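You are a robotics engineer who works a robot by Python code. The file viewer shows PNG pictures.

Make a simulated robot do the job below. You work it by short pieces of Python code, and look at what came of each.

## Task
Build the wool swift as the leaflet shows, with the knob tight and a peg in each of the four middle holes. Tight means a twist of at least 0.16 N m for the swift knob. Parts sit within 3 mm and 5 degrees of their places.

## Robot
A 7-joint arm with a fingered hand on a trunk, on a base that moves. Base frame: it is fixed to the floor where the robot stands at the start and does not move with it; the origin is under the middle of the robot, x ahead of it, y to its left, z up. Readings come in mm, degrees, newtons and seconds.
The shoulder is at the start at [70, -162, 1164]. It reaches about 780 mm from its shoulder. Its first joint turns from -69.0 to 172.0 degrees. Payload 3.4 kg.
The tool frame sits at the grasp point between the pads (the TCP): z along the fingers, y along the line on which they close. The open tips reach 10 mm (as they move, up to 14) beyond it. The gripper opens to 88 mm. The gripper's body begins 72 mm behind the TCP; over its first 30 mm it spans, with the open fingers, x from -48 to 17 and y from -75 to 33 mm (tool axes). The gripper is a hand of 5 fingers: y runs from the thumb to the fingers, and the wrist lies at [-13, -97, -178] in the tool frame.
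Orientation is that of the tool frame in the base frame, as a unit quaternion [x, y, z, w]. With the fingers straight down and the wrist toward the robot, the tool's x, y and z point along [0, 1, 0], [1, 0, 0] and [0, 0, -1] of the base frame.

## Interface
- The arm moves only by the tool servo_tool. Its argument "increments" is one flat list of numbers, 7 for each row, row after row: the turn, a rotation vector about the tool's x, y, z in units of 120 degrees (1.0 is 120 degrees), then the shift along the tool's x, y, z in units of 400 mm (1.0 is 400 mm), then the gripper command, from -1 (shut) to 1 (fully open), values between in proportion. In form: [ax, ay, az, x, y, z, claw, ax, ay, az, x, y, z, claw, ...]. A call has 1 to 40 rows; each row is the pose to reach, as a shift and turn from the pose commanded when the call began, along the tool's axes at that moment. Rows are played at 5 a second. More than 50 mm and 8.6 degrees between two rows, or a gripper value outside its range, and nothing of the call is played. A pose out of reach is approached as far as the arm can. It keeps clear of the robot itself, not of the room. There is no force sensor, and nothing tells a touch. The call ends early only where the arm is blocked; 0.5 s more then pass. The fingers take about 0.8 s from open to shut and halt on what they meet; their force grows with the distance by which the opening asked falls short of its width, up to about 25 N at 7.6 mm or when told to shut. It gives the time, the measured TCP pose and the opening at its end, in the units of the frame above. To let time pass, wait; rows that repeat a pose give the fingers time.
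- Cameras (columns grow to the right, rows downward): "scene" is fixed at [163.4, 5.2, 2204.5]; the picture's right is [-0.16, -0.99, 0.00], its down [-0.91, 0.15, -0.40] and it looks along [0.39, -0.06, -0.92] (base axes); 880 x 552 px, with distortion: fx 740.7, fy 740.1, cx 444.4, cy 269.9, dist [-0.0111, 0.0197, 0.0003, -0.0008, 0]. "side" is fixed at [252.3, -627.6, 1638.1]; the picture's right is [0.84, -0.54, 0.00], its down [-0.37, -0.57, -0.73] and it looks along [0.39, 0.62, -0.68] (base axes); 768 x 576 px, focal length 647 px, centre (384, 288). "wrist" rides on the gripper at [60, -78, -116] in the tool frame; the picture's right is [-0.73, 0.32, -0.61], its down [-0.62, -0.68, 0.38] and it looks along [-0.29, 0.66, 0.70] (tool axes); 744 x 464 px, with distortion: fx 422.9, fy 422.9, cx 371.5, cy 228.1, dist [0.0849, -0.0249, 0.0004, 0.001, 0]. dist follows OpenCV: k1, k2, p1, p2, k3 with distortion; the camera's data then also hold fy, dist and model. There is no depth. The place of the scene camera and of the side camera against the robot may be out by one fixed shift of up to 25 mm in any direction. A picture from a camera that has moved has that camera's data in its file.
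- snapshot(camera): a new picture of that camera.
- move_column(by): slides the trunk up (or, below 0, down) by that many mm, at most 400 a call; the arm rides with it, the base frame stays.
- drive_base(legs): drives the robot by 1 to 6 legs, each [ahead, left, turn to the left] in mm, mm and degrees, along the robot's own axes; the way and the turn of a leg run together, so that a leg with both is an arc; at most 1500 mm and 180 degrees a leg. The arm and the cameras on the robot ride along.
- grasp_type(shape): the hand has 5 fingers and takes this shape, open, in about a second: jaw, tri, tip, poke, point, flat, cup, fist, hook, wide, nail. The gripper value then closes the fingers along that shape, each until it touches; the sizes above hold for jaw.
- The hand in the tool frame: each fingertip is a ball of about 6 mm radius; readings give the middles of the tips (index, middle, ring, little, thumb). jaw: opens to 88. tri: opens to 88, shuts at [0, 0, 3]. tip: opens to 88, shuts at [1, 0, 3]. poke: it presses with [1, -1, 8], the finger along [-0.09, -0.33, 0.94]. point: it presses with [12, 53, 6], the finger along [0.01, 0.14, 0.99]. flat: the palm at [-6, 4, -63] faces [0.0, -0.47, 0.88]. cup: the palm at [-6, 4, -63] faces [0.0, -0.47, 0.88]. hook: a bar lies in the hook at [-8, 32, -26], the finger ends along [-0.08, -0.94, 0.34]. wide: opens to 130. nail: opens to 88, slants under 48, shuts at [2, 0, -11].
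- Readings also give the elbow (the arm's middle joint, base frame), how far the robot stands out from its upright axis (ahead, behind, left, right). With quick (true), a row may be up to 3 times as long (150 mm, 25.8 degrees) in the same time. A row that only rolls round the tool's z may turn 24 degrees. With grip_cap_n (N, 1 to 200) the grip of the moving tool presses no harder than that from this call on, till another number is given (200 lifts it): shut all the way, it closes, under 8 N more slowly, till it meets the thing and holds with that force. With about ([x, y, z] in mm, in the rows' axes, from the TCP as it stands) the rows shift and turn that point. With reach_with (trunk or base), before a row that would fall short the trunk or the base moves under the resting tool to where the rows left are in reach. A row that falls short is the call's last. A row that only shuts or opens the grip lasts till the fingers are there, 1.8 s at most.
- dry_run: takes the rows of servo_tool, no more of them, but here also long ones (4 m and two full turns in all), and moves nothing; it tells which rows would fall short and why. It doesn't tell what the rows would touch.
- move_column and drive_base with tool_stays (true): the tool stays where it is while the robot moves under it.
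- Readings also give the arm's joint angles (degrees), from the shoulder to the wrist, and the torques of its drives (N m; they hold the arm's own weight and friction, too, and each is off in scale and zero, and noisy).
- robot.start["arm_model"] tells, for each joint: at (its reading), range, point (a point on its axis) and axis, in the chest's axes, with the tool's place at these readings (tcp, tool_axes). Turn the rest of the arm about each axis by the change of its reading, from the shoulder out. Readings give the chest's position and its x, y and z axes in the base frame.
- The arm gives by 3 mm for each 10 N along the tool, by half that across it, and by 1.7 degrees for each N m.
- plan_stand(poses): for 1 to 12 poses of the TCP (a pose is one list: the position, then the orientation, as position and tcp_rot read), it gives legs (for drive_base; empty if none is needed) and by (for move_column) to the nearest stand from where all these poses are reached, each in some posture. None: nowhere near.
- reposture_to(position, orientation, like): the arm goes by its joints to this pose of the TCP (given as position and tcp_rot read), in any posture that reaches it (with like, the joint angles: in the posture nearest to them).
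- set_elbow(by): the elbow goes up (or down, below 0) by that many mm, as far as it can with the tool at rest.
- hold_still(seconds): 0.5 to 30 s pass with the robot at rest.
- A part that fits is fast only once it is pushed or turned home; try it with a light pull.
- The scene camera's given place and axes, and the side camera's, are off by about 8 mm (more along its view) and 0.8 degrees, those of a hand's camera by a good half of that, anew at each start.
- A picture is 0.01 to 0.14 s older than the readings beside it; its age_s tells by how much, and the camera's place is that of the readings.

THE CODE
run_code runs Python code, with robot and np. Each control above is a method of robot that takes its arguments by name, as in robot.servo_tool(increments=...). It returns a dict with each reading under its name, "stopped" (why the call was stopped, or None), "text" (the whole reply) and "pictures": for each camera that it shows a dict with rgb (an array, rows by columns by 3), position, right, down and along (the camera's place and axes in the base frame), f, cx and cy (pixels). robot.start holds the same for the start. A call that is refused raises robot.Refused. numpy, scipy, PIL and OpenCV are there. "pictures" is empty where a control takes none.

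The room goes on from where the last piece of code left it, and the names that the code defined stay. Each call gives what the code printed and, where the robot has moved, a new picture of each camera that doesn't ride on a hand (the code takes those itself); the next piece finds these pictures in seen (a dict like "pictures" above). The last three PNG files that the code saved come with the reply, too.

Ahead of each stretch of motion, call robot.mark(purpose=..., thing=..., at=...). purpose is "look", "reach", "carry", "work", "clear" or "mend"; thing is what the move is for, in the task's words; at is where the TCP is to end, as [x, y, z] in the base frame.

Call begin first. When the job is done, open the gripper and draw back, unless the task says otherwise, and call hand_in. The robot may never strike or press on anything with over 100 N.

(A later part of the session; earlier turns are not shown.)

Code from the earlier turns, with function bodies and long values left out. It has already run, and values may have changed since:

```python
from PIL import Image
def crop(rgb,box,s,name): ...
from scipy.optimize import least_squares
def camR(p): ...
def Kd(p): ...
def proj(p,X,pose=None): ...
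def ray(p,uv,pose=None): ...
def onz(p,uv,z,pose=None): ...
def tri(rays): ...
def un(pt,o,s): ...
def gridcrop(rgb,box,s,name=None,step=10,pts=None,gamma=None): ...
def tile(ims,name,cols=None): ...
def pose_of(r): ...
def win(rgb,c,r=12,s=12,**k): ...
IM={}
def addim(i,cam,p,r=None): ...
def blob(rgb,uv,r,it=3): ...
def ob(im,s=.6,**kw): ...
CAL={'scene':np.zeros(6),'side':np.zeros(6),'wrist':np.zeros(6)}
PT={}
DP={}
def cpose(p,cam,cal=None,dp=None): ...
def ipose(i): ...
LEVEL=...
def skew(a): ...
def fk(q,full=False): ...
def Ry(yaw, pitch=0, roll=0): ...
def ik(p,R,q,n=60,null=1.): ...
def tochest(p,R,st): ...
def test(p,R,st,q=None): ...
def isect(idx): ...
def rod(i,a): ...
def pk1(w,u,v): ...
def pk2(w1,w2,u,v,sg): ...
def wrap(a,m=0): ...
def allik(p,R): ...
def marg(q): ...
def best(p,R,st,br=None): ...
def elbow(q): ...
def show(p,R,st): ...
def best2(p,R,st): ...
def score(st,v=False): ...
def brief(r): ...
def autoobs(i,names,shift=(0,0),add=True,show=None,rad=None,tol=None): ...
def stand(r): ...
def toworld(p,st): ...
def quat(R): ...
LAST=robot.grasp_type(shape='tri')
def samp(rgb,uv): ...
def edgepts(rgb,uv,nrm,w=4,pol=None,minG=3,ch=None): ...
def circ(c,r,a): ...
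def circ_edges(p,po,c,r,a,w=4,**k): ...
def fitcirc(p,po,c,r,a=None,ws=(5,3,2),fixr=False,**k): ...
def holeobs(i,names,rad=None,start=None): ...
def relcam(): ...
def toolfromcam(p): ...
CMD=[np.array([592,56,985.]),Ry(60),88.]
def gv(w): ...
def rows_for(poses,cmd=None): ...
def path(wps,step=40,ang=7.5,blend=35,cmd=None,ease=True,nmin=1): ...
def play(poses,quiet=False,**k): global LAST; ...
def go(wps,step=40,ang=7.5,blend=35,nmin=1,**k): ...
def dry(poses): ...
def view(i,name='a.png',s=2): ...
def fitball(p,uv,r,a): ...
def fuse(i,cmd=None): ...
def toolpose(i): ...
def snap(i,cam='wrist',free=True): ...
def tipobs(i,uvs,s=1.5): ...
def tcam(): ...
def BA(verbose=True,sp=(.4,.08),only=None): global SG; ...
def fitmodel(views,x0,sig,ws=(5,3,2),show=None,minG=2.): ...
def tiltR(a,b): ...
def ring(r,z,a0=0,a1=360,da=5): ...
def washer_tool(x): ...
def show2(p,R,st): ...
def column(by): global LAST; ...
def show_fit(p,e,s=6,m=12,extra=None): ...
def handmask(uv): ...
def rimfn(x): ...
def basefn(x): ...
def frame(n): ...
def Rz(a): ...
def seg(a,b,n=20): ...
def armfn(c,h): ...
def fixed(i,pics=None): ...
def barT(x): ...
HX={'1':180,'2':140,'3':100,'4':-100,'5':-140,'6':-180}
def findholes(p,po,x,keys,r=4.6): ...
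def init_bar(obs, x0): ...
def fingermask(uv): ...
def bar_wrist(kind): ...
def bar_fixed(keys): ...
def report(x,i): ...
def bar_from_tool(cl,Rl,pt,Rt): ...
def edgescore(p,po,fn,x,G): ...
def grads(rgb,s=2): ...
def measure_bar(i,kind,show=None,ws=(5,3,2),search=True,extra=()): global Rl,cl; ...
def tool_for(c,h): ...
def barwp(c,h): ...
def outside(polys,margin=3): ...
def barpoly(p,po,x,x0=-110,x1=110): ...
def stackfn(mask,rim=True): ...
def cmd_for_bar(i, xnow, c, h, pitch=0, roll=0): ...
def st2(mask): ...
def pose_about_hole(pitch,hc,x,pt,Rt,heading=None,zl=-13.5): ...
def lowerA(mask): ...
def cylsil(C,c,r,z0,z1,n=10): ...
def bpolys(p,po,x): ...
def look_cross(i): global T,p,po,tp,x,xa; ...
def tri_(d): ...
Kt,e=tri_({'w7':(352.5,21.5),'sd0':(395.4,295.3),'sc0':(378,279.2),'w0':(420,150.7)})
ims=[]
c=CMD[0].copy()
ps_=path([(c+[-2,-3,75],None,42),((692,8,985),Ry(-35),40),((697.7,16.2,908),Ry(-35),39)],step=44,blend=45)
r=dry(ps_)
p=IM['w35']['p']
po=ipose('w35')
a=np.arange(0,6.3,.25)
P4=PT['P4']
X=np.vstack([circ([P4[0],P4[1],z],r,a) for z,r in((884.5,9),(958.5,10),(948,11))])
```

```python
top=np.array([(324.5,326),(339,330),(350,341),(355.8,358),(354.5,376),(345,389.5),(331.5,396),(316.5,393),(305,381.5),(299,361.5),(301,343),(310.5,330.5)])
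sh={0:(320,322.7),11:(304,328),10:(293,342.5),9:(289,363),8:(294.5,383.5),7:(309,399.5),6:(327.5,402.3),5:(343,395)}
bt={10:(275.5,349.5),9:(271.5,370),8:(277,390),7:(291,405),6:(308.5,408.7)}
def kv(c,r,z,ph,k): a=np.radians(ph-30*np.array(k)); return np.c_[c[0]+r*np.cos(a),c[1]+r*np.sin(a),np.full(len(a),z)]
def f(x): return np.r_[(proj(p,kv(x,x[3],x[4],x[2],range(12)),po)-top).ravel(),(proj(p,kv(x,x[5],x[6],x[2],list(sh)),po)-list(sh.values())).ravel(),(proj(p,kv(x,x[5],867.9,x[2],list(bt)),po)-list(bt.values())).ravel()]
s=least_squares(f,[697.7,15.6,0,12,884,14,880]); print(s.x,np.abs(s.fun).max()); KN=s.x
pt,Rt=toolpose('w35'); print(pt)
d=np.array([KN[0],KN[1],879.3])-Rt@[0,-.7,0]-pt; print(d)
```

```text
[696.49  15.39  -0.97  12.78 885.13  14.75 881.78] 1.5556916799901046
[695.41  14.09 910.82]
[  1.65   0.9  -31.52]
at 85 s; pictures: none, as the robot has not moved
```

```python
print(onz(p,(347,320),871,po))
go([(CMD[0]+d+[0,0,.8],None,38)],step=14)
play([(CMD[0],CMD[1],0)],grip_cap_n=18)
p=snap('w36',free=False)
robot.mark(purpose='carry',thing='swift knob',at=[586,-291,945])
c=CMD[0].copy()
play([(c+[0,0,dz],CMD[1],0) for dz in (2,7,18,32,42)])
p=snap('w37',free=False)
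tile([gridcrop(IM[i]['p']['rgb'],(300,270,440,440),5,gamma=.5) for i in('w36','w37')],'a.png')
```

```text
[714.84  -6.14 871.  ]
t 86.4 p [699.6  14.6 879.9] yaw -34.72 z [0.15 0.21] w 37.2 stop None
   q [2.6, 2.1, -5.8, 80.8, -30.9, -63.8, 64.9] tq [4.62, 0.0, 0.13, 3.8, -0.26, 0.1, 0.01] base [216.2, 107.5, 14.7] chest [220.1, 107.6, 1424.0] elb [371.2, -27.0, 1117.2]
   err [ 0.25 -2.5   2.62] [ 0.21 -0.15  0.28] tips [[6.6, 25.0, 4.1], [-6.6, 23.8, 3.2], [0.0, -26.9, 3.1]]
t 87.6 p [698.4  15.2 880. ] yaw -34.72 z [0.15 0.21] w 21.6 stop None
   q [2.6, 2.0, -5.8, 80.6, -30.8, -63.7, 64.8] tq [5.66, 0.28, 0.11, 4.51, -0.37, 0.28, 0.03] base [216.2, 107.5, 14.7] chest [220.3, 107.5, 1423.9] elb [371.2, -27.0, 1117.2]
   err [-0.95 -1.9   2.72] [ 0.21 -0.15  0.28] tips [[6.9, 17.3, 2.9], [-8.1, 17.0, 3.3], [-0.1, -16.9, 2.2]]
t 89.1 p [698.6  14.4 922.5] yaw -34.72 z [0.15 0.21] w 19.8 stop None
   q [1.7, 4.9, -8.6, 91.3, -27.0, -73.2, 62.4] tq [6.05, 0.25, 0.34, 4.42, -0.39, 0.26, 0.02] base [216.2, 107.5, 14.7] chest [220.3, 107.6, 1425.5] elb [371.2, -40.8, 1118.5]
   err [-0.75 -2.7   3.22] [ 0.21 -0.15  0.28] tips [[8.2, 16.1, 2.8], [-8.1, 16.0, 2.3], [-0.1, -16.9, 2.2]]
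at 89 s; pictures: scene, side, a.png
```

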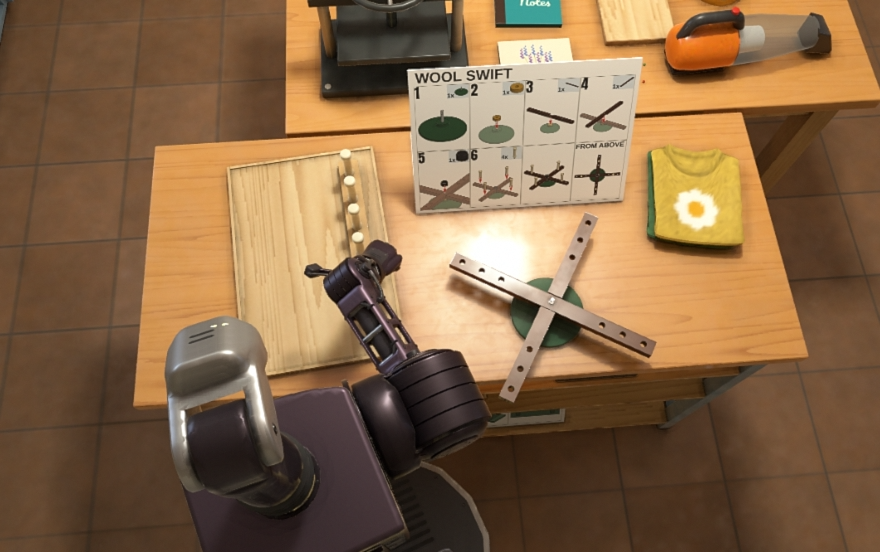

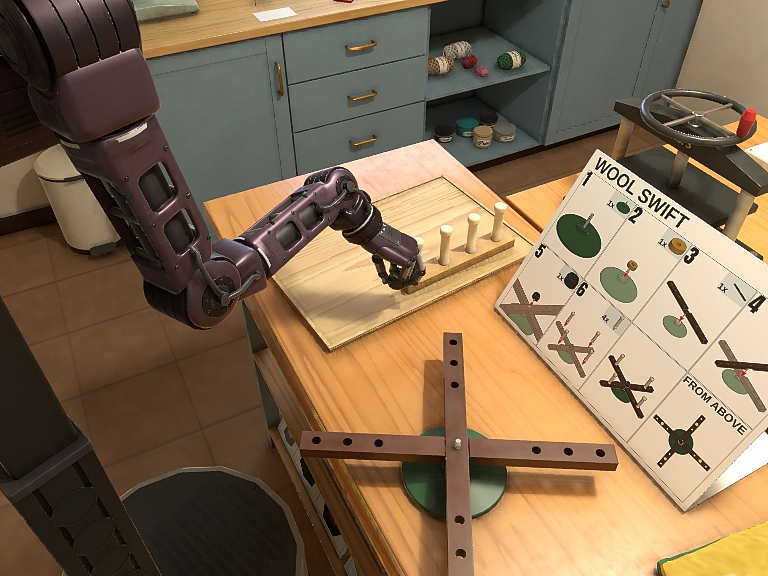

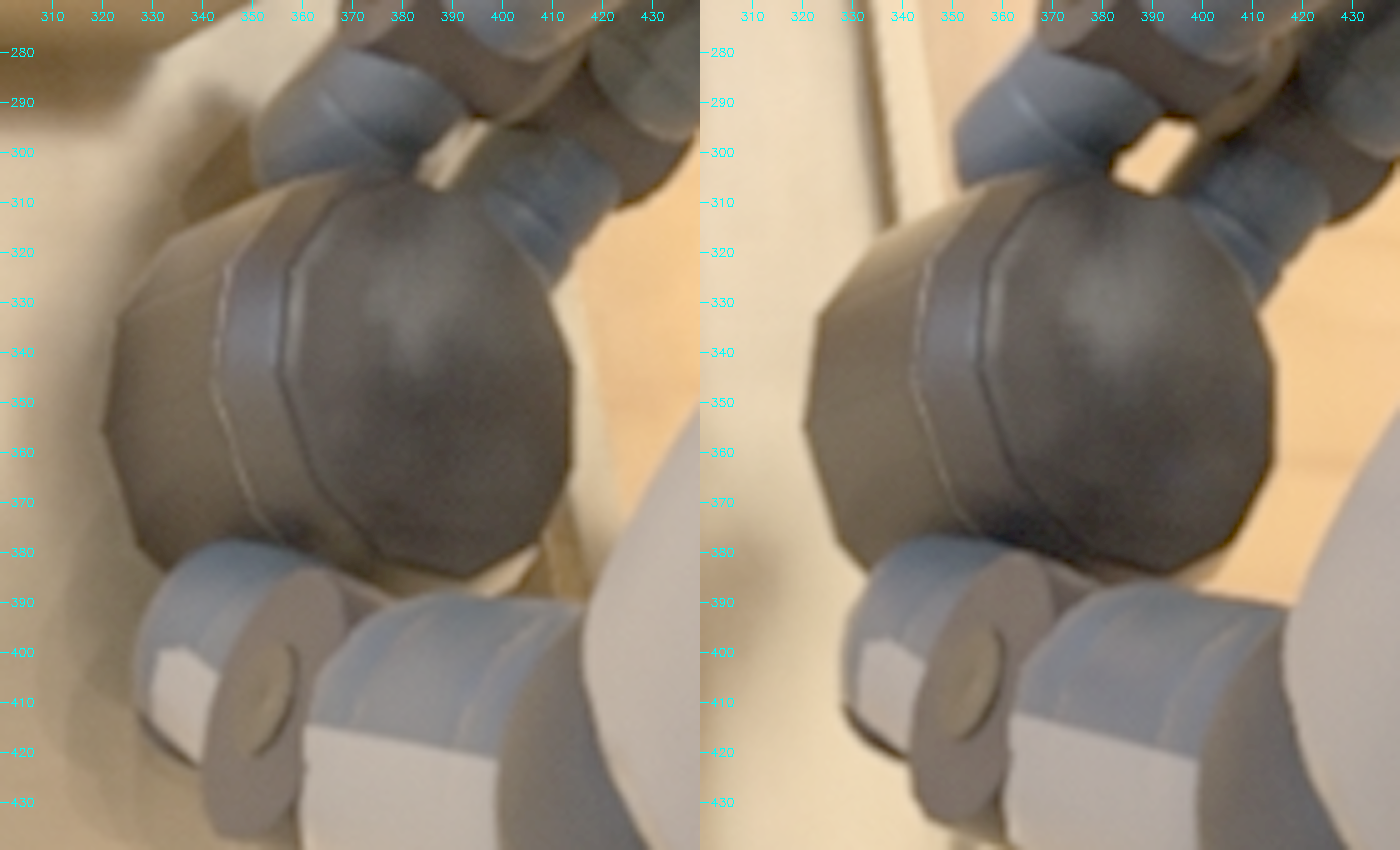

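```python
def knobcurves(c,R,ph,dims,C,mask):
    # c: centre of the underside, R: knob axes (z up), C: camera place
    rt,zt,rs,zs=dims; cs=[]; Cl=R.T@(C-c)
    def V(r,z,k): a=np.radians(ph-30*k); return np.array([r*np.cos(a),r*np.sin(a),z])
    for k in range(12):
        am=np.radians(ph-30*k-15); face=(np.array([np.cos(am),np.sin(am)])@Cl[:2]-rs)/np.linalg.norm(Cl)
        for nm,r,z,ok in(('t',rt,zt,True),('s',rs,zs,face>-.15),('b',rs,0,face>.1)):
            if ok: A,B=V(r,z,k),V(r,z,k+1); cs.append(((k,nm),seg(A+.2*(B-A),A+.8*(B-A),4)@R.T+c,{'mask':mask,'w':.5 if (nm=='s' and face>.1) else 1}))
    return cs
def keepvis(f,x0):
    keys=[c[0] for c in f(x0,x0)]
    return lambda x:[(c[1],c[2]) for c in f(x,x0)]
def knobcurves2(c,R,ph,dims,vis,mask):
    rt,zt,rs,zs=dims; cs=[]
    def V(r,z,k): a=np.radians(ph-30*k); return np.array([r*np.cos(a),r*np.sin(a),z])
    for (k,nm),_,o in vis:
        r,z={'t':(rt,zt),'s':(rs,zs),'b':(rs,0)}[nm]; A,B=V(r,z,k),V(r,z,k+1); cs.append((seg(A+.2*(B-A),A+.8*(B-A),4)@R.T+c,o))
    return cs
p=IM['w35']['p'];po=ipose('w35'); allm=lambda uv:uv[:,1]<404+(uv[:,0]<318)*20
d0=[12.78,17.2,14.75,13.9]
vis=knobcurves(np.array([KN[0],KN[1],867.9]),np.eye(3),KN[2],d0,po[0],allm)
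xk=fitmodel([(p,po,lambda x:knobcurves2(np.array([x[0],x[1],867.9]),np.eye(3),x[2],x[3:],vis,allm))],[*KN[:3],*d0],[1,1,3,1,1,1,1],ws=(2.5,2),minG=.8,show='a.png'); KD=xk[3:]
RK0=np.diag([1,-1,-1.])
THUMB=np.array([(326,400),(332,383),(345,376),(362,380),(378,387),(416,390),(430,360),(744,240),(744,464),(326,464)],np.float32)
km=outside([THUMB],2)
def knob_in_hand(i,x0,show='b.png',sig=(3,3,.5,2,2,10),ws=(5,3,2)):
    p=IM[i]['p']; C=tcam()[0]; x0=np.array(x0,float)
    vis=knobcurves(x0[:3],RK0,x0[5],KD,C,km)
    return fitmodel([(p,tcam(),lambda x:knobcurves2(x[:3],tiltR(x[3],x[4])@RK0,x[5],KD,vis,km))],x0,sig,ws=ws,minG=.8,show=show)
ph=xk[2]-(-34.8+90)
print(toolpose('w36')[0])
xk1=knob_in_hand('w37',[0,0,12.1,0,0,ph])
print('--- turning range'); st=stand(LAST)
for y in range(-120,151,15):
    q,m_=best2((586,-291,942),Ry(y),st); print(y,None if q is None else q.round(0),round(m_))
```

```text
fit [696.51  15.53  -0.96  13.09  17.56  14.78  14.19] +- [0.03 0.08 0.73 0.03 0.14 0.06 0.19] med px 0.13 n 91
[698.43  15.21 879.89]
fit [ -0.41   0.58  11.01   0.22  -0.12 -57.27] +- [0.11 0.15 0.17 0.31 0.25 0.81] med px 0.16 n 76
--- turning range
-120 [ 42.  71. -95.  86.  60. -75. 167.] 5
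-105 [  43.   72. -100.   92.   49.  -72.  163.] 9
-90 [  45.   74. -105.   97.   38.  -68.  159.] 13
-75 [  50.   76. -115.  100.   27.  -63.  156.] 16
-60 [-23.  72. -30. 102.  11. -62. 129.] 19
-45 [-39.  46.  10. 101.   6. -54.  82.] 27
-30 [-32.  26.  30. 100.  18. -48.  31.] 33
-15 [-32.  25.  35.  96.  36. -45.   2.] 34
0 [-33.  29.  35.  92.  54. -44. -22.] 33
15 [-32.  33.  35.  86.  70. -47. -45.] 34
30 [-33.  40.  30.  79.  86. -50. -65.] 31
45 [-34.  54.  15.  72. 110. -47. -85.] 32
60 [ -28.   62.    0.   64.  125.  -52. -104.] 29
75 [ -13.   69.  -25.   57.  137.  -58. -121.] 23
90 [  12.   71.  -60.   50.  147.  -64. -136.] 17
105 [  33.   69.  -90.   44.  152.  -69. -149.] 12
120 [  45.   65. -110.   41.  154.  -73. -160.] 8
135 [  47.   64. -110.   41.  144.  -75. -166.] 6
150 [  45.   63. -100.   44.  127.  -78. -170.] 2
at 89 s; pictures: a.png, b.png
```

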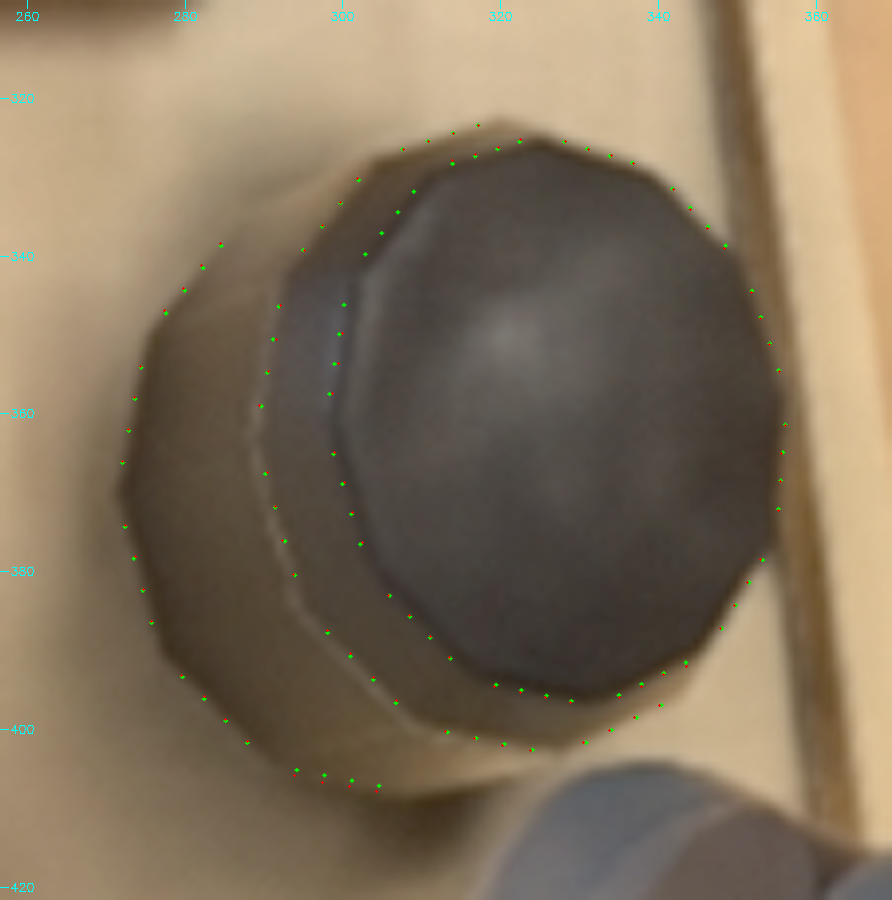

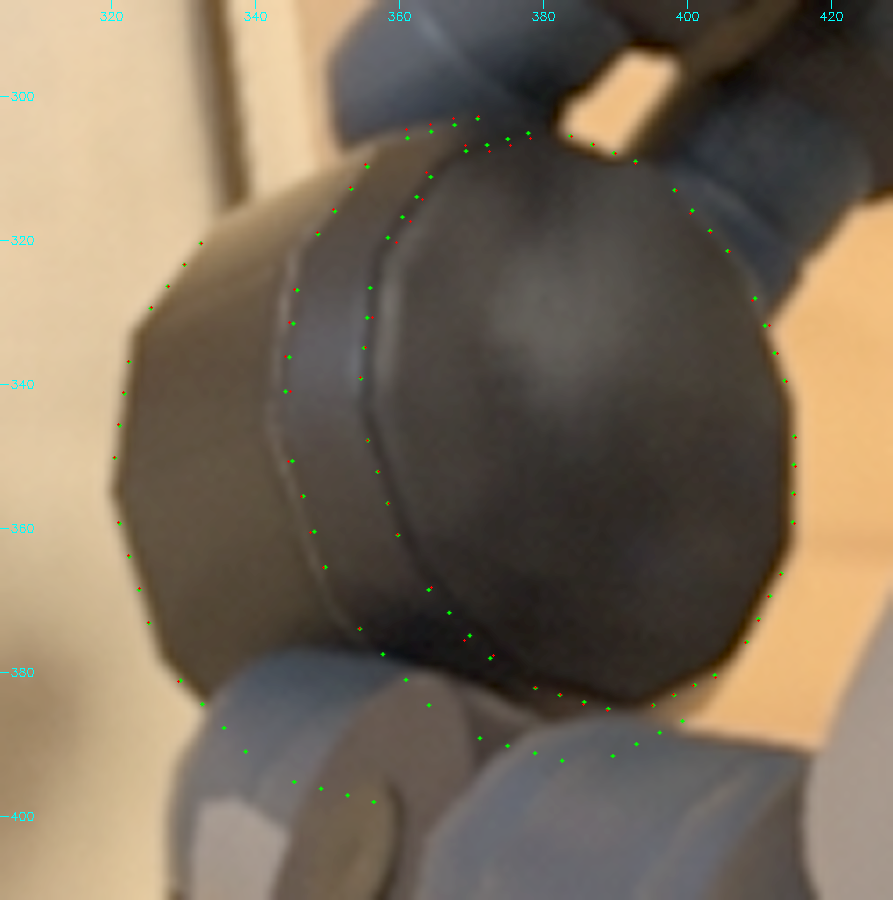

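```python
KT=np.array([-.65,.85,11.5]); Y0=100
tg=np.array([585.8,-291,934.5+24])-Ry(Y0)@KT+[0,1.5,-1.5]
ps_=path([((675,-25,990),Ry(-20),0),(tg+[0,15,22],Ry(Y0-8),0),(tg,Ry(Y0),0)],step=40,ang=8,blend=45)
print(len(ps_)); r=dry(ps_)
strk=[(tg-[0,0,26],Ry(y),0) for y in range(Y0,-86,-15)]
dry(ps_[::2]+[ps_[-1]]+strk)
if 'every row' in r['text']:
    play(ps_); p=snap('w38',free=False); Image.fromarray(p['rgb']).resize((1488,928),Image.BICUBIC).save('a.png')
```

```text
19
every row is in reach
fingertips at the last pose, as now bent (base frame): [[575.0, -278.0, 968.0], [590.0, -275.0, 968.0], [607.0, -292.0, 1025.0], [617.0, -291.0, 1030.0], [588.0, -309.0, 969.0]]
would fall short: row 21, 22, 23, 24 (row 21: joint 3, 5 at its end (1 is at the shoulder); short by 2.0 mm and 4.0 degrees; another posture of the arm reaches the last pose; with reach_with the robot looks for a place from which the rows are in reach)
fingertips at the last pose, as now bent (base frame): [[596.0, -307.0, 942.0], [580.0, -309.0, 942.0], [564.0, -292.0, 999.0], [554.0, -294.0, 1004.0], [582.0, -275.0, 943.0]]
t 93.8 p [ 586.5 -292.4  971.5] yaw 100.21 z [-0.09 -0.24] w 19.8 stop None
   q [-6.9, 66.5, -16.4, 55.7, 115.5, -78.1, -128.4] tq [2.69, 13.5, 3.38, 0.71, 0.38, -0.21, 0.06] base [216.2, 107.5, 14.7] chest [220.5, 107.4, 1423.9] elb [412.8, -299.5, 1292.6]
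   err [ 1.19 -1.95  3.  ] [-0.24  0.09  0.21] tips [[7.4, 16.0, 3.1], [-8.1, 16.0, 2.3], [-0.6, -17.2, 2.2]]
at 94 s; pictures: scene, side, a.png
```

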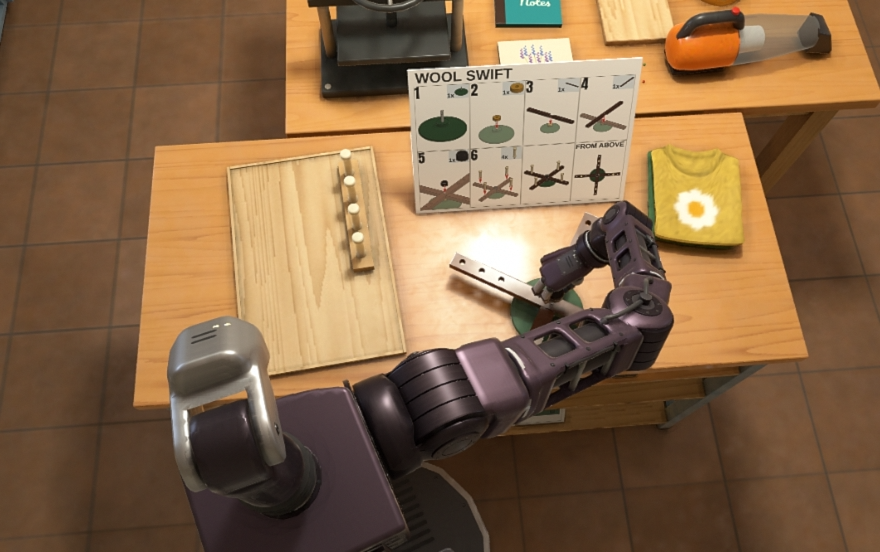

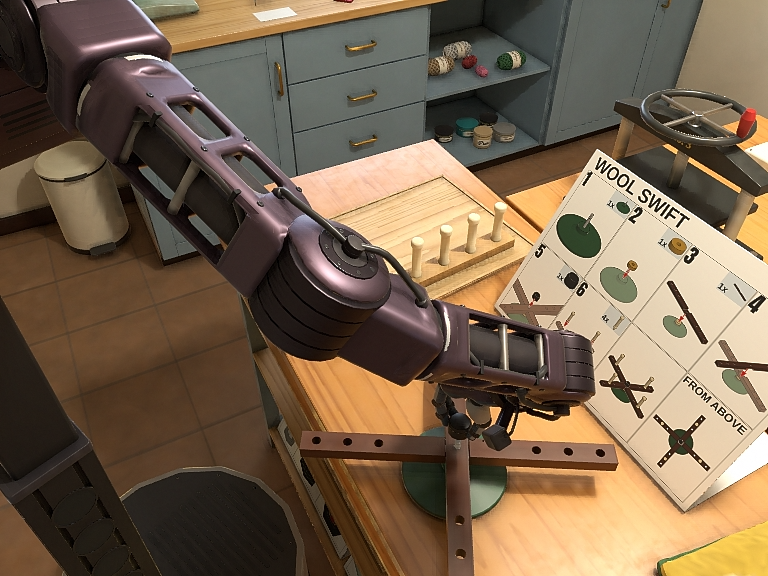

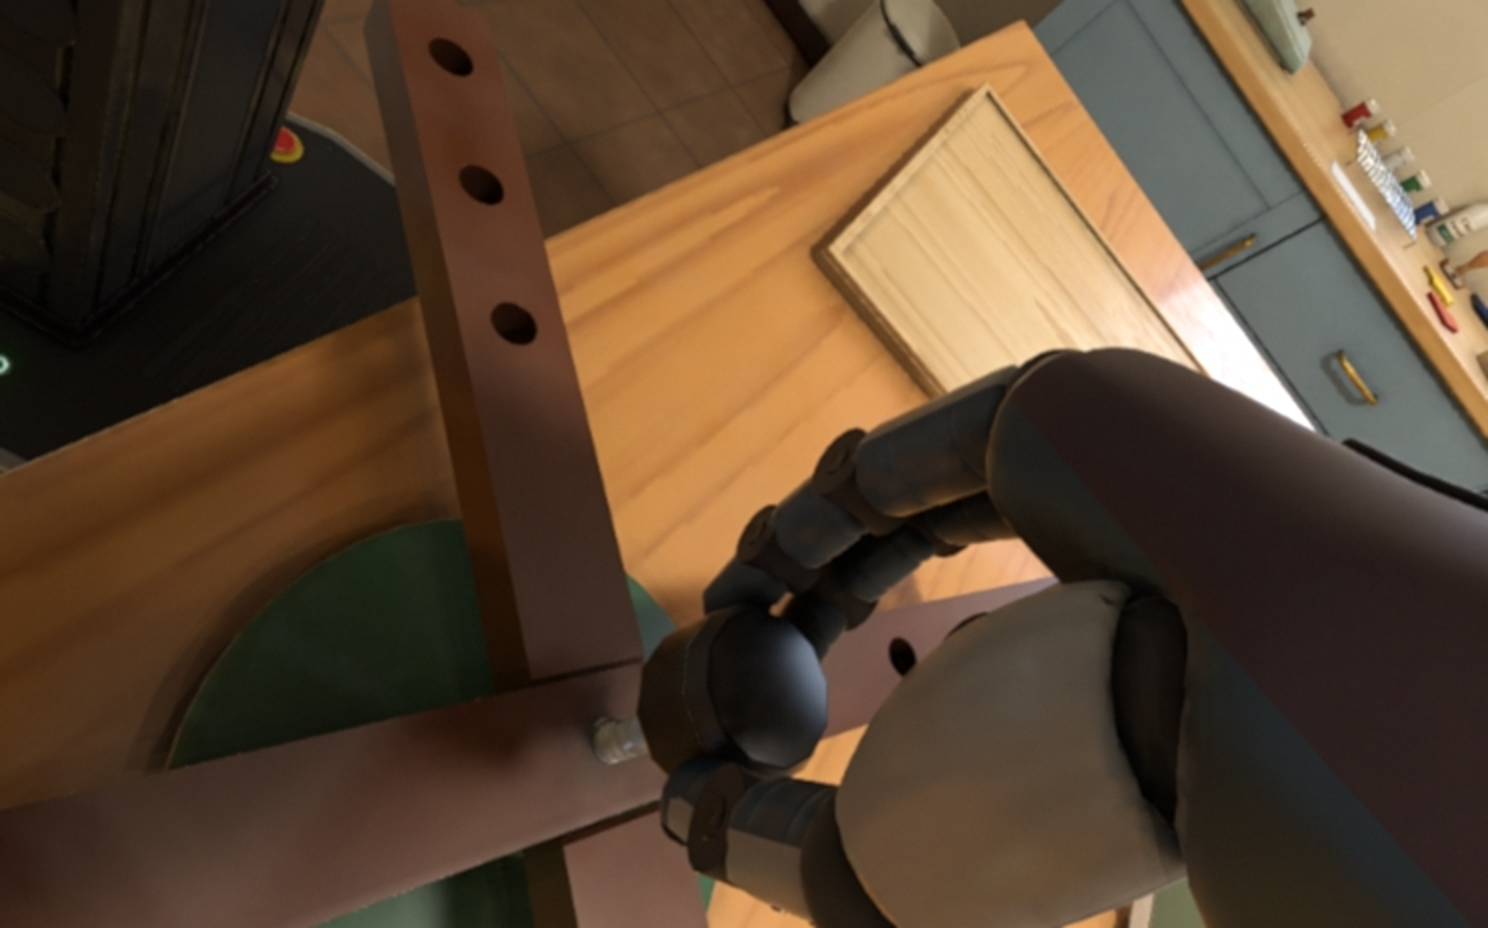

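```python
p=IM['w38']['p'];po=ipose('w38')
KNOBP=np.array([(318,350),(322,330),(345,305),(366,250),(404,215),(510,172),(560,168),(744,240),(744,464),(372,464),(340,440),(328,410),(329,385)],np.float32)
def crossfn(mask,holesA='',holesB='',eA=((-190,-18),(18,190)),eB=((-190,190),),rh=5.7):
    def fn(x):
        # x: centre(3), heading A, heading B, tilt about x, tilt about y
        Q=tiltR(x[5],x[6]); cs=[]; m={'mask':mask}
        for h,holes,es in((x[3],holesA,eA),(x[4],holesB,eB)):
            T=lambda X:X@(Q@Rz(h)).T+x[:3]
            cs+=[(T(ring(rh,0,0,345,15)+[HX[k],0,0]),dict(m,pol=1,out=T(np.array([HX[k],0,0.])))) for k in holes]
            for a,b in es:
                for s_ in(1,-1): cs.append((T(seg([a,s_*13.93,0],[b,s_*13.93,0],max(4,int((b-a)/7)))),dict(m,w=.7)))
        return cs
    return fn
ps,pd=fixed('f38'); anym=lambda uv:np.ones(len(uv),bool)
XC=fitmodel([(pd,ipose('f38side'),crossfn(anym,'123456','23',(),(),5.5)),(ps,ipose('f38scene'),crossfn(anym,'','456',(),(),5.5))],[585.8,-291.2,921.7,-35.3,-125.6,0,0],[1,1,1,1,1,.5,.5],ws=(3,2),minG=1)
m=outside([KNOBP],2)
xc=fitmodel([(p,po,crossfn(m,'456','',((-190,-18),(18,60)),((-10,100),)))],XC,[1,1,.7,.3,.3,.2,.2],ws=(5,3,2),minG=.8,show='a.png')
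xk1=knob_in_hand('w38',xk1,ws=(3,2),show=None,sig=(3,3,1,2,2,10))
sp=np.array([585.85,-291,934.5])+xc[:3]-XC[:3]; print(sp)
gridcrop(p['rgb'],(280,335,350,400),12,'b.png',gamma=.5,pts=proj(p,np.vstack(cylsil(po[0],sp,4,922,934)+[circ(sp-[0,0,12],4,np.arange(0,6.3,.3))]),po))
pt,Rt=toolpose('w38'); print('knob bottom',pt+Rt@xk1[:3],pt+Rt@KT)
```

```text
fit [ 585.68 -290.18  920.54  -36.21 -126.25   -0.58    0.38] +- [0.11 0.11 0.21 0.1  0.05 0.12 0.15] med px 0.11 n 241
fit [ 586.41 -291.11  922.5   -36.15 -126.32   -0.26    0.29] +- [0.08 0.15 0.23 0.05 0.09 0.14 0.11] med px 0.13 n 143
fit [  0.34  -0.1   10.75   1.63  -0.59 -56.22] +- [0.12 0.16 0.19 0.33 0.23 0.83] med px 0.20 n 77
[ 586.59 -291.94  936.46]
knob bottom [ 585.8  -292.42  960.66] [ 586.61 -291.31  959.9 ]
at 94 s; pictures: a.png, b.png
```

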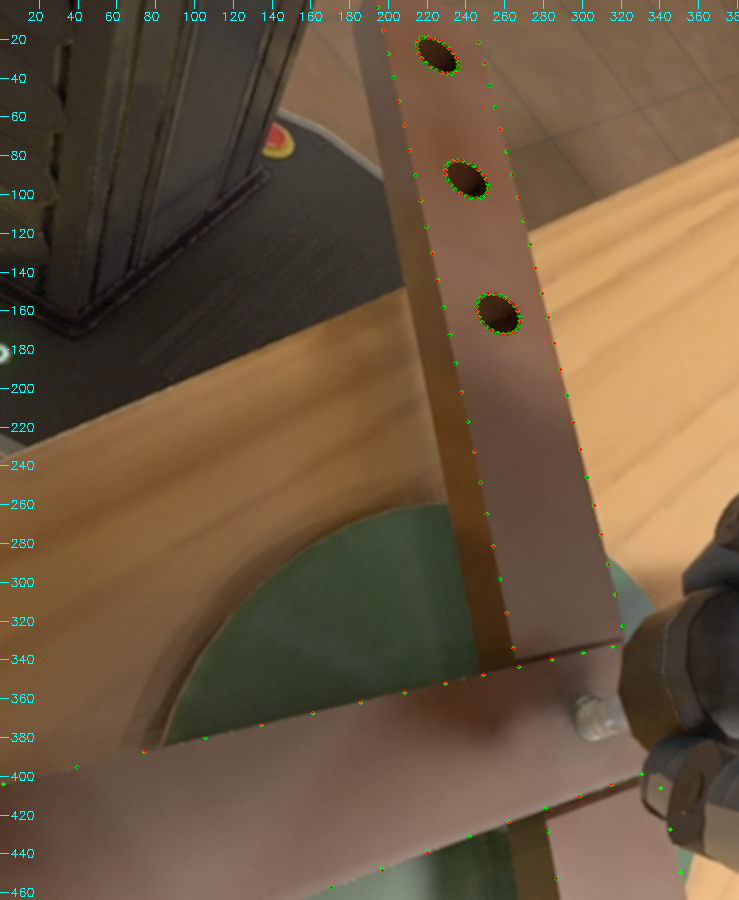

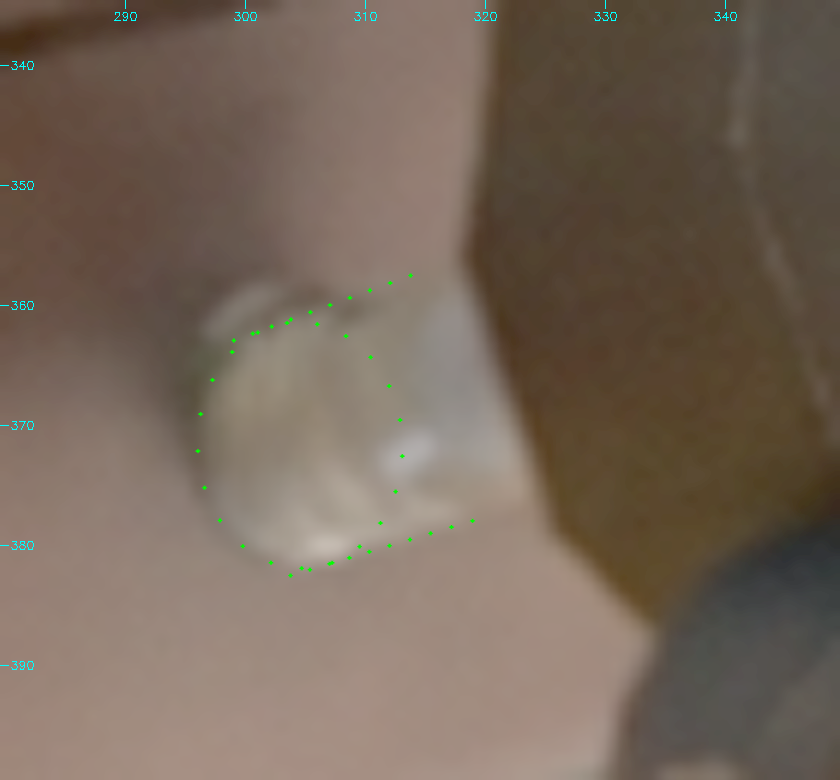

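```python
go([(CMD[0]+[.3,.4,-22.8],)],step=10)
def look_knob(i,holesA='456',holesB='',eA=((-190,-22),(22,60)),eB=((22,100),),show='a.png'):
    global p,po,xc,xk1
    p=snap(i,free=False); po=ipose(i)
    xc=fitmodel([(p,po,crossfn(outside([KNOBP],2),holesA,holesB,eA,eB))],xc,[1,1,.7,2,2,.2,.2],ws=(6,3,2),minG=.8,show=show)
    xk1=knob_in_hand(i,xk1,ws=(4,3,2),sig=(3,3,.7,2,2,10))
    pt,Rt=toolpose(i); kb=pt+Rt@xk1[:3]; print('knob bottom - cross top centre',kb-xc[:3])
look_knob('w39')
for yend in(-30,-50,-70):
    r=dry([(CMD[0]-[0,0,4],Ry(y),0) for y in np.arange(Y0-10,yend-1,-10)])
```

```text
t 94.9 p [ 584.9 -291.6  947.9] yaw 100.10 z [-0.11 -0.01] w 19.8 stop None
   q [-0.1, 64.2, -25.1, 49.1, 117.1, -77.2, -132.5] tq [3.64, 12.84, 2.94, 0.17, 0.27, -0.22, 0.0] base [216.2, 107.5, 14.7] chest [221.0, 106.8, 1423.9] elb [420.9, -289.0, 1279.7]
   err [-0.71 -1.55  2.2 ] [-0.01  0.11  0.1 ] tips [[7.4, 16.0, 3.1], [-8.1, 16.0, 2.3], [-0.6, -17.2, 2.2]]
fit [ 585.51 -291.77  921.47  -36.19 -126.73   -0.17    0.13] +- [0.09 0.19 0.25 0.06 0.13 0.14 0.11] med px 0.08 n 113
fit [ -0.12   0.02  11.15   2.64  -1.29 -55.94] +- [0.13 0.16 0.2  0.3  0.26 0.88] med px 0.27 n 75
knob bottom - cross top centre [-0.42  0.05 15.56]
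would fall short: row 13 (row 13: joint 5 at its end (1 is at the shoulder); short by 0.0 mm and 4.0 degrees; another posture of the arm reaches the last pose; with reach_with the robot looks for a place from which the rows are in reach)
fingertips at the last pose, as now bent (base frame): [[603.0, -294.0, 941.0], [596.0, -307.0, 941.0], [571.0, -309.0, 999.0], [567.0, -317.0, 1003.0], [570.0, -284.0, 942.0]]
would fall short: row 13, 14, 15 (row 13: joint 5 at its end (1 is at the shoulder); short by 0.0 mm and 4.0 degrees; another posture of the arm reaches the last pose; with reach_with the robot looks for a place from which the rows are in reach)
fingertips at the last pose, as now bent (base frame): [[601.0, -300.0, 941.0], [590.0, -309.0, 941.0], [566.0, -303.0, 999.0], [559.0, -309.0, 1003.0], [574.0, -279.0, 942.0]]
would fall short: row 13, 14, 15, 16, 17 (row 13: joint 5 at its end (1 is at the shoulder); short by 0.0 mm and 4.0 degrees; another posture of the arm reaches the last pose; with reach_with the robot looks for a place from which the rows are in reach)
fingertips at the last pose, as now bent (base frame): [[598.0, -304.0, 941.0], [584.0, -310.0, 941.0], [564.0, -296.0, 999.0], [555.0, -299.0, 1003.0], [579.0, -276.0, 942.0]]
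at 95 s; pictures: scene, side, a.png, b.png
```

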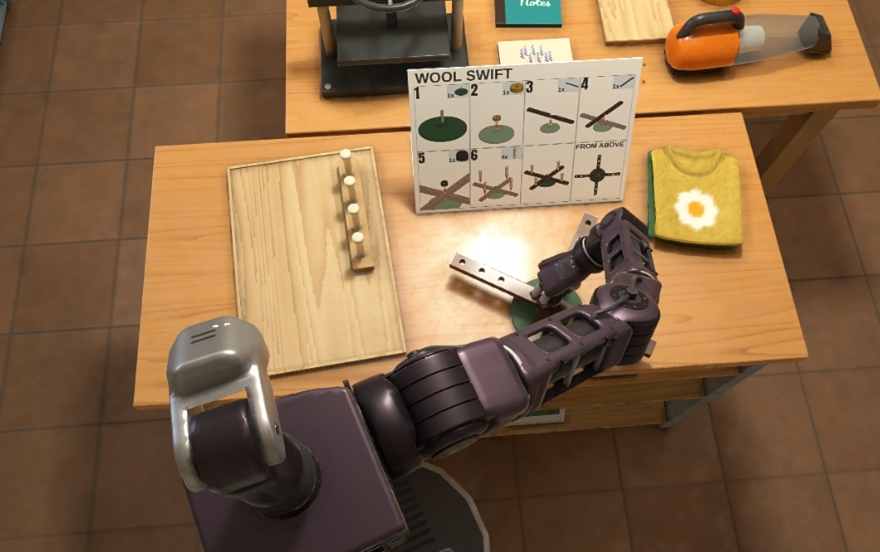

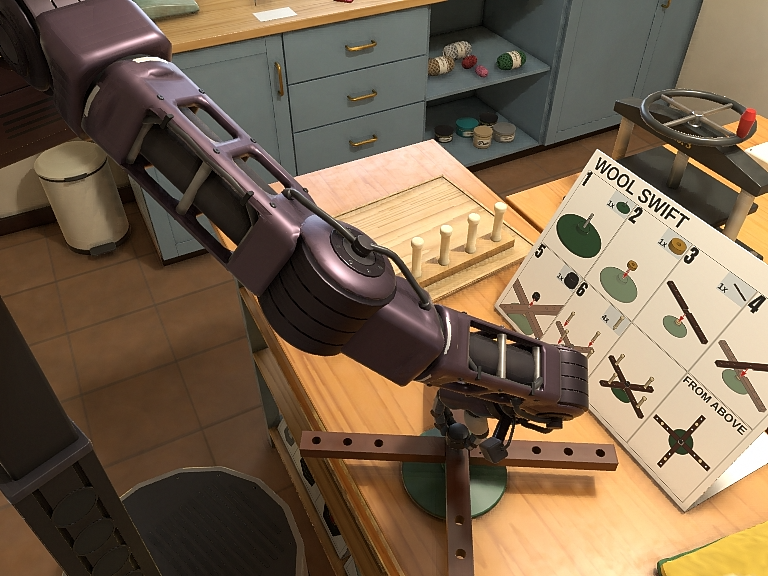

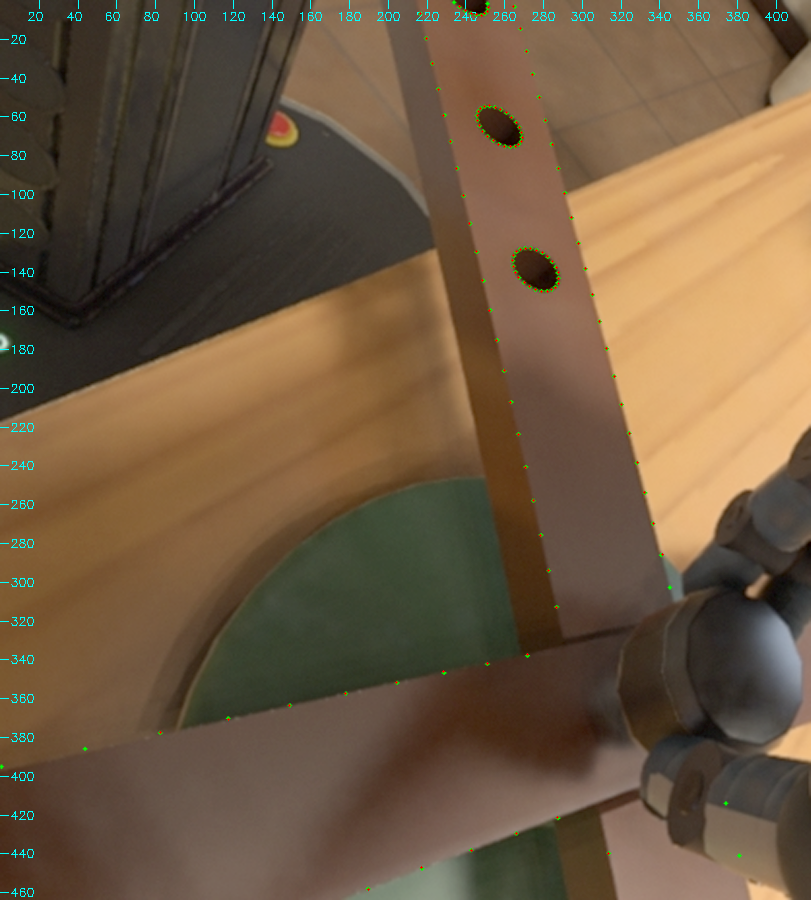

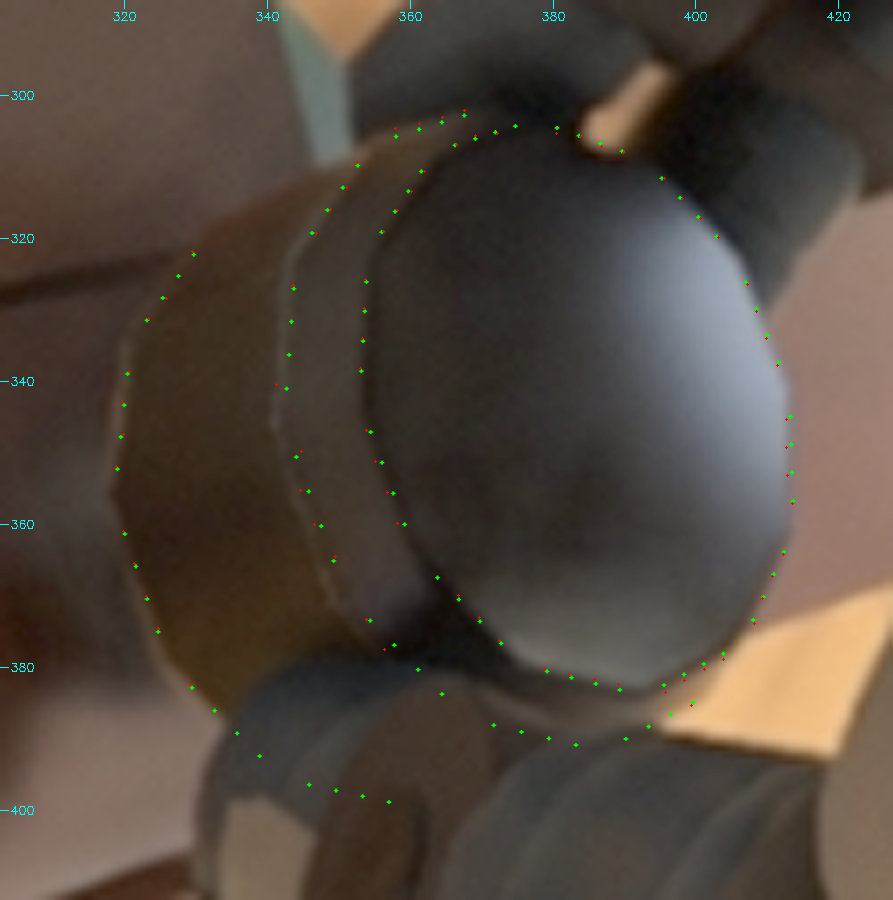

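```python
c=CMD[0]+[.4,0,0]
play([(c-[0,0,dz],CMD[1],0) for dz in (1.5,3,4.5,6)])
look_knob('w40','45')
```

```text
t 96.0 p [ 586.9 -291.9  942.3] yaw 100.10 z [-0.1  -0.12] w 19.3 stop None
   q [3.6, 64.3, -31.9, 46.4, 120.5, -76.0, -134.7] tq [3.25, 13.9, 2.63, 0.02, 0.28, -0.18, 0.0] base [216.2, 107.5, 14.7] chest [221.2, 106.7, 1424.4] elb [431.0, -285.1, 1279.1]
   err [ 0.89 -1.85  2.6 ] [-0.12  0.1   0.1 ] tips [[7.4, 16.0, 3.1], [-8.1, 16.0, 2.3], [0.2, -17.6, 1.9]]
fit [ 586.27 -291.61  921.79  -36.23 -126.59   -0.09    0.06] +- [0.11 0.19 0.25 0.08 0.14 0.14 0.12] med px 0.08 n 104
fit [ -0.02  -0.06  11.21   2.4   -1.65 -57.66] +- [0.14 0.18 0.21 0.32 0.26 0.92] med px 0.28 n 71
knob bottom - cross top centre [ 0.25 -0.49  9.33]
at 96 s; pictures: scene, side, a.png, b.png
```

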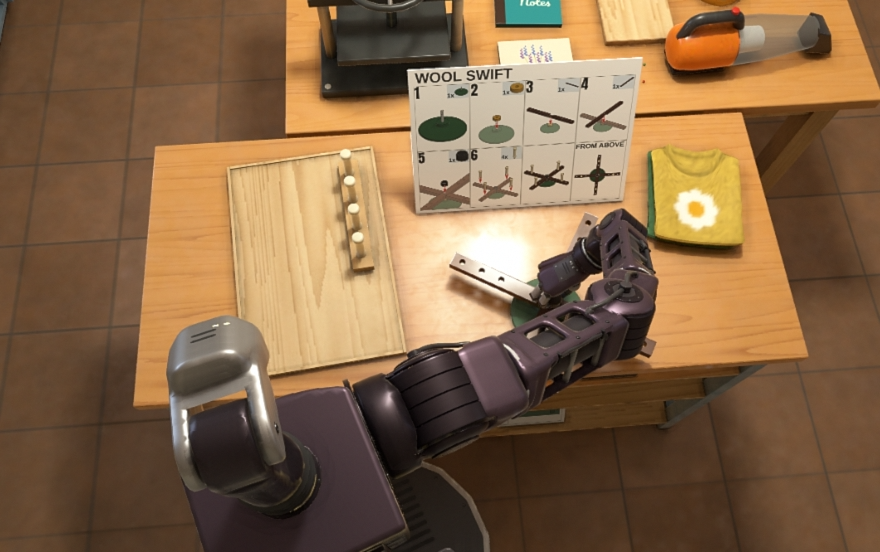

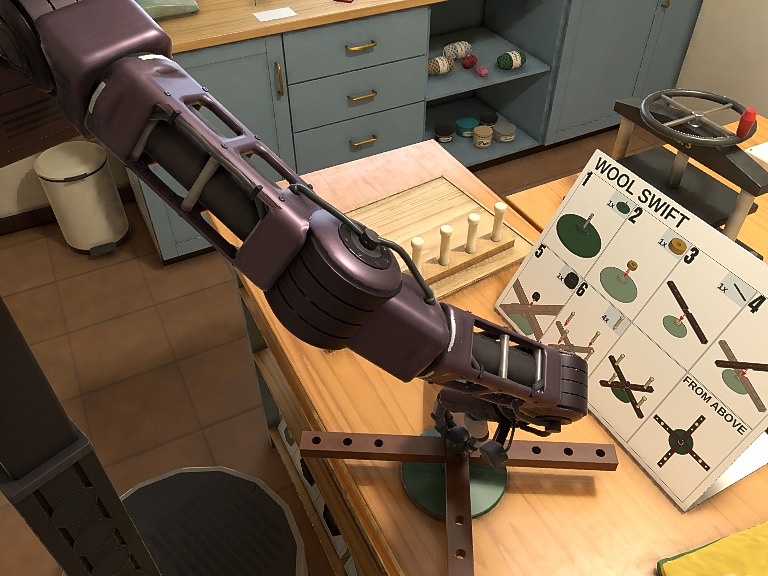

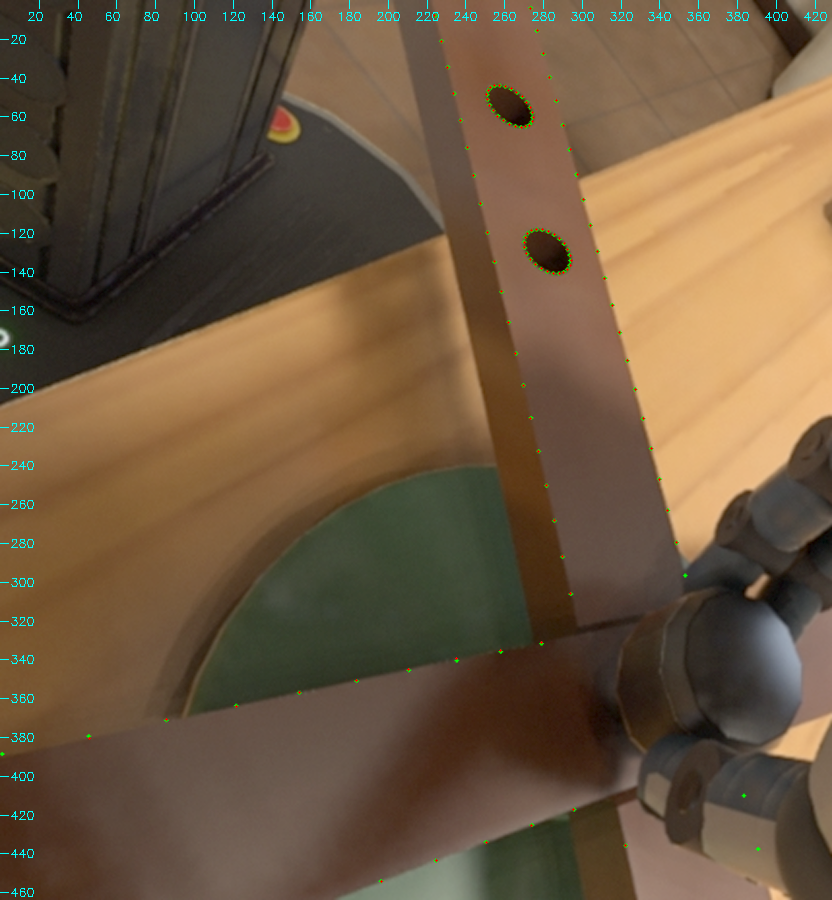

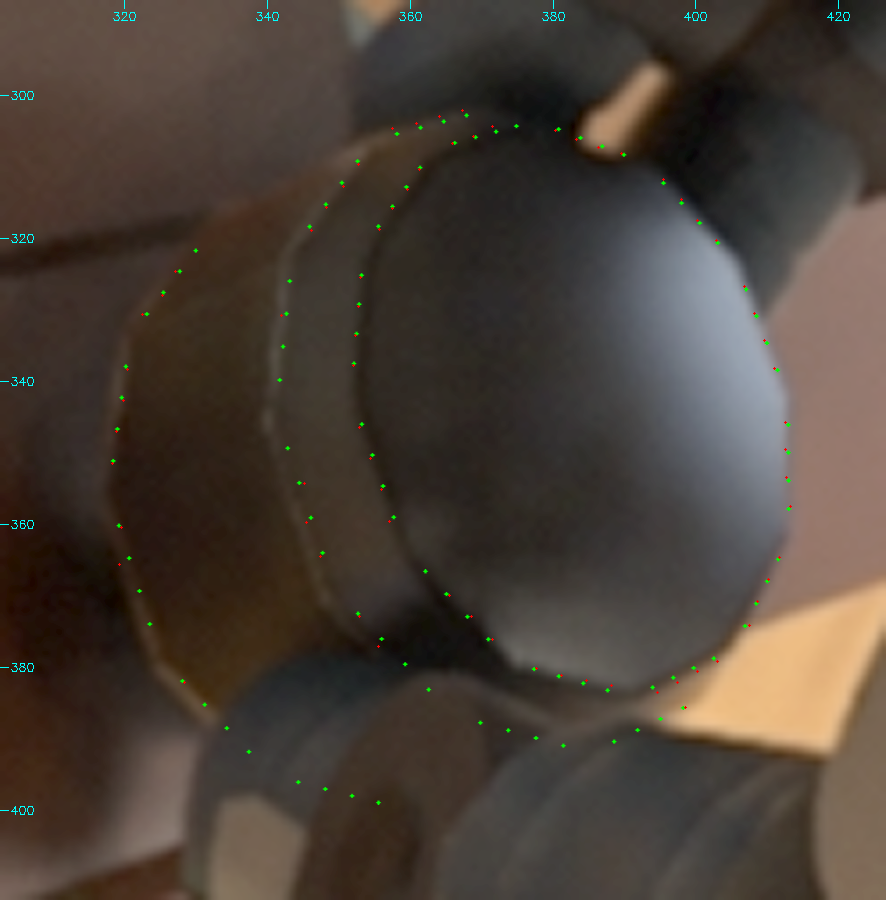

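```python
c=CMD[0]+[-.1,.3,0]
play([(c-[0,0,dz],CMD[1],0) for dz in (1.5,3,4.5)])
look_knob('w41','45')
```

```text
t 96.8 p [ 585.8 -290.5  938.1] yaw 100.10 z [-0.11 -0.01] w 19.4 stop None
   q [4.7, 63.2, -32.1, 44.5, 119.8, -76.5, -135.5] tq [2.23, 12.85, 2.16, -0.14, 0.01, -0.39, 0.02] base [216.2, 107.5, 14.7] chest [220.3, 106.4, 1425.5] elb [428.9, -281.8, 1275.1]
   err [-0.11 -0.75  2.9 ] [-0.01  0.11  0.1 ] tips [[7.4, 16.0, 3.1], [-8.1, 16.0, 2.3], [-0.5, -17.8, 1.8]]
fit [ 585.39 -290.87  922.15  -36.25 -126.56    0.03   -0.01] +- [0.11 0.18 0.24 0.08 0.12 0.13 0.12] med px 0.09 n 101
fit [  1.51  -1.11   9.69   0.87   0.92 -56.77] +- [0.12 0.15 0.18 0.37 0.25 0.9 ] med px 0.20 n 66
knob bottom - cross top centre [-0.63 -1.29  6.36]
at 97 s; pictures: scene, side, a.png, b.png
```

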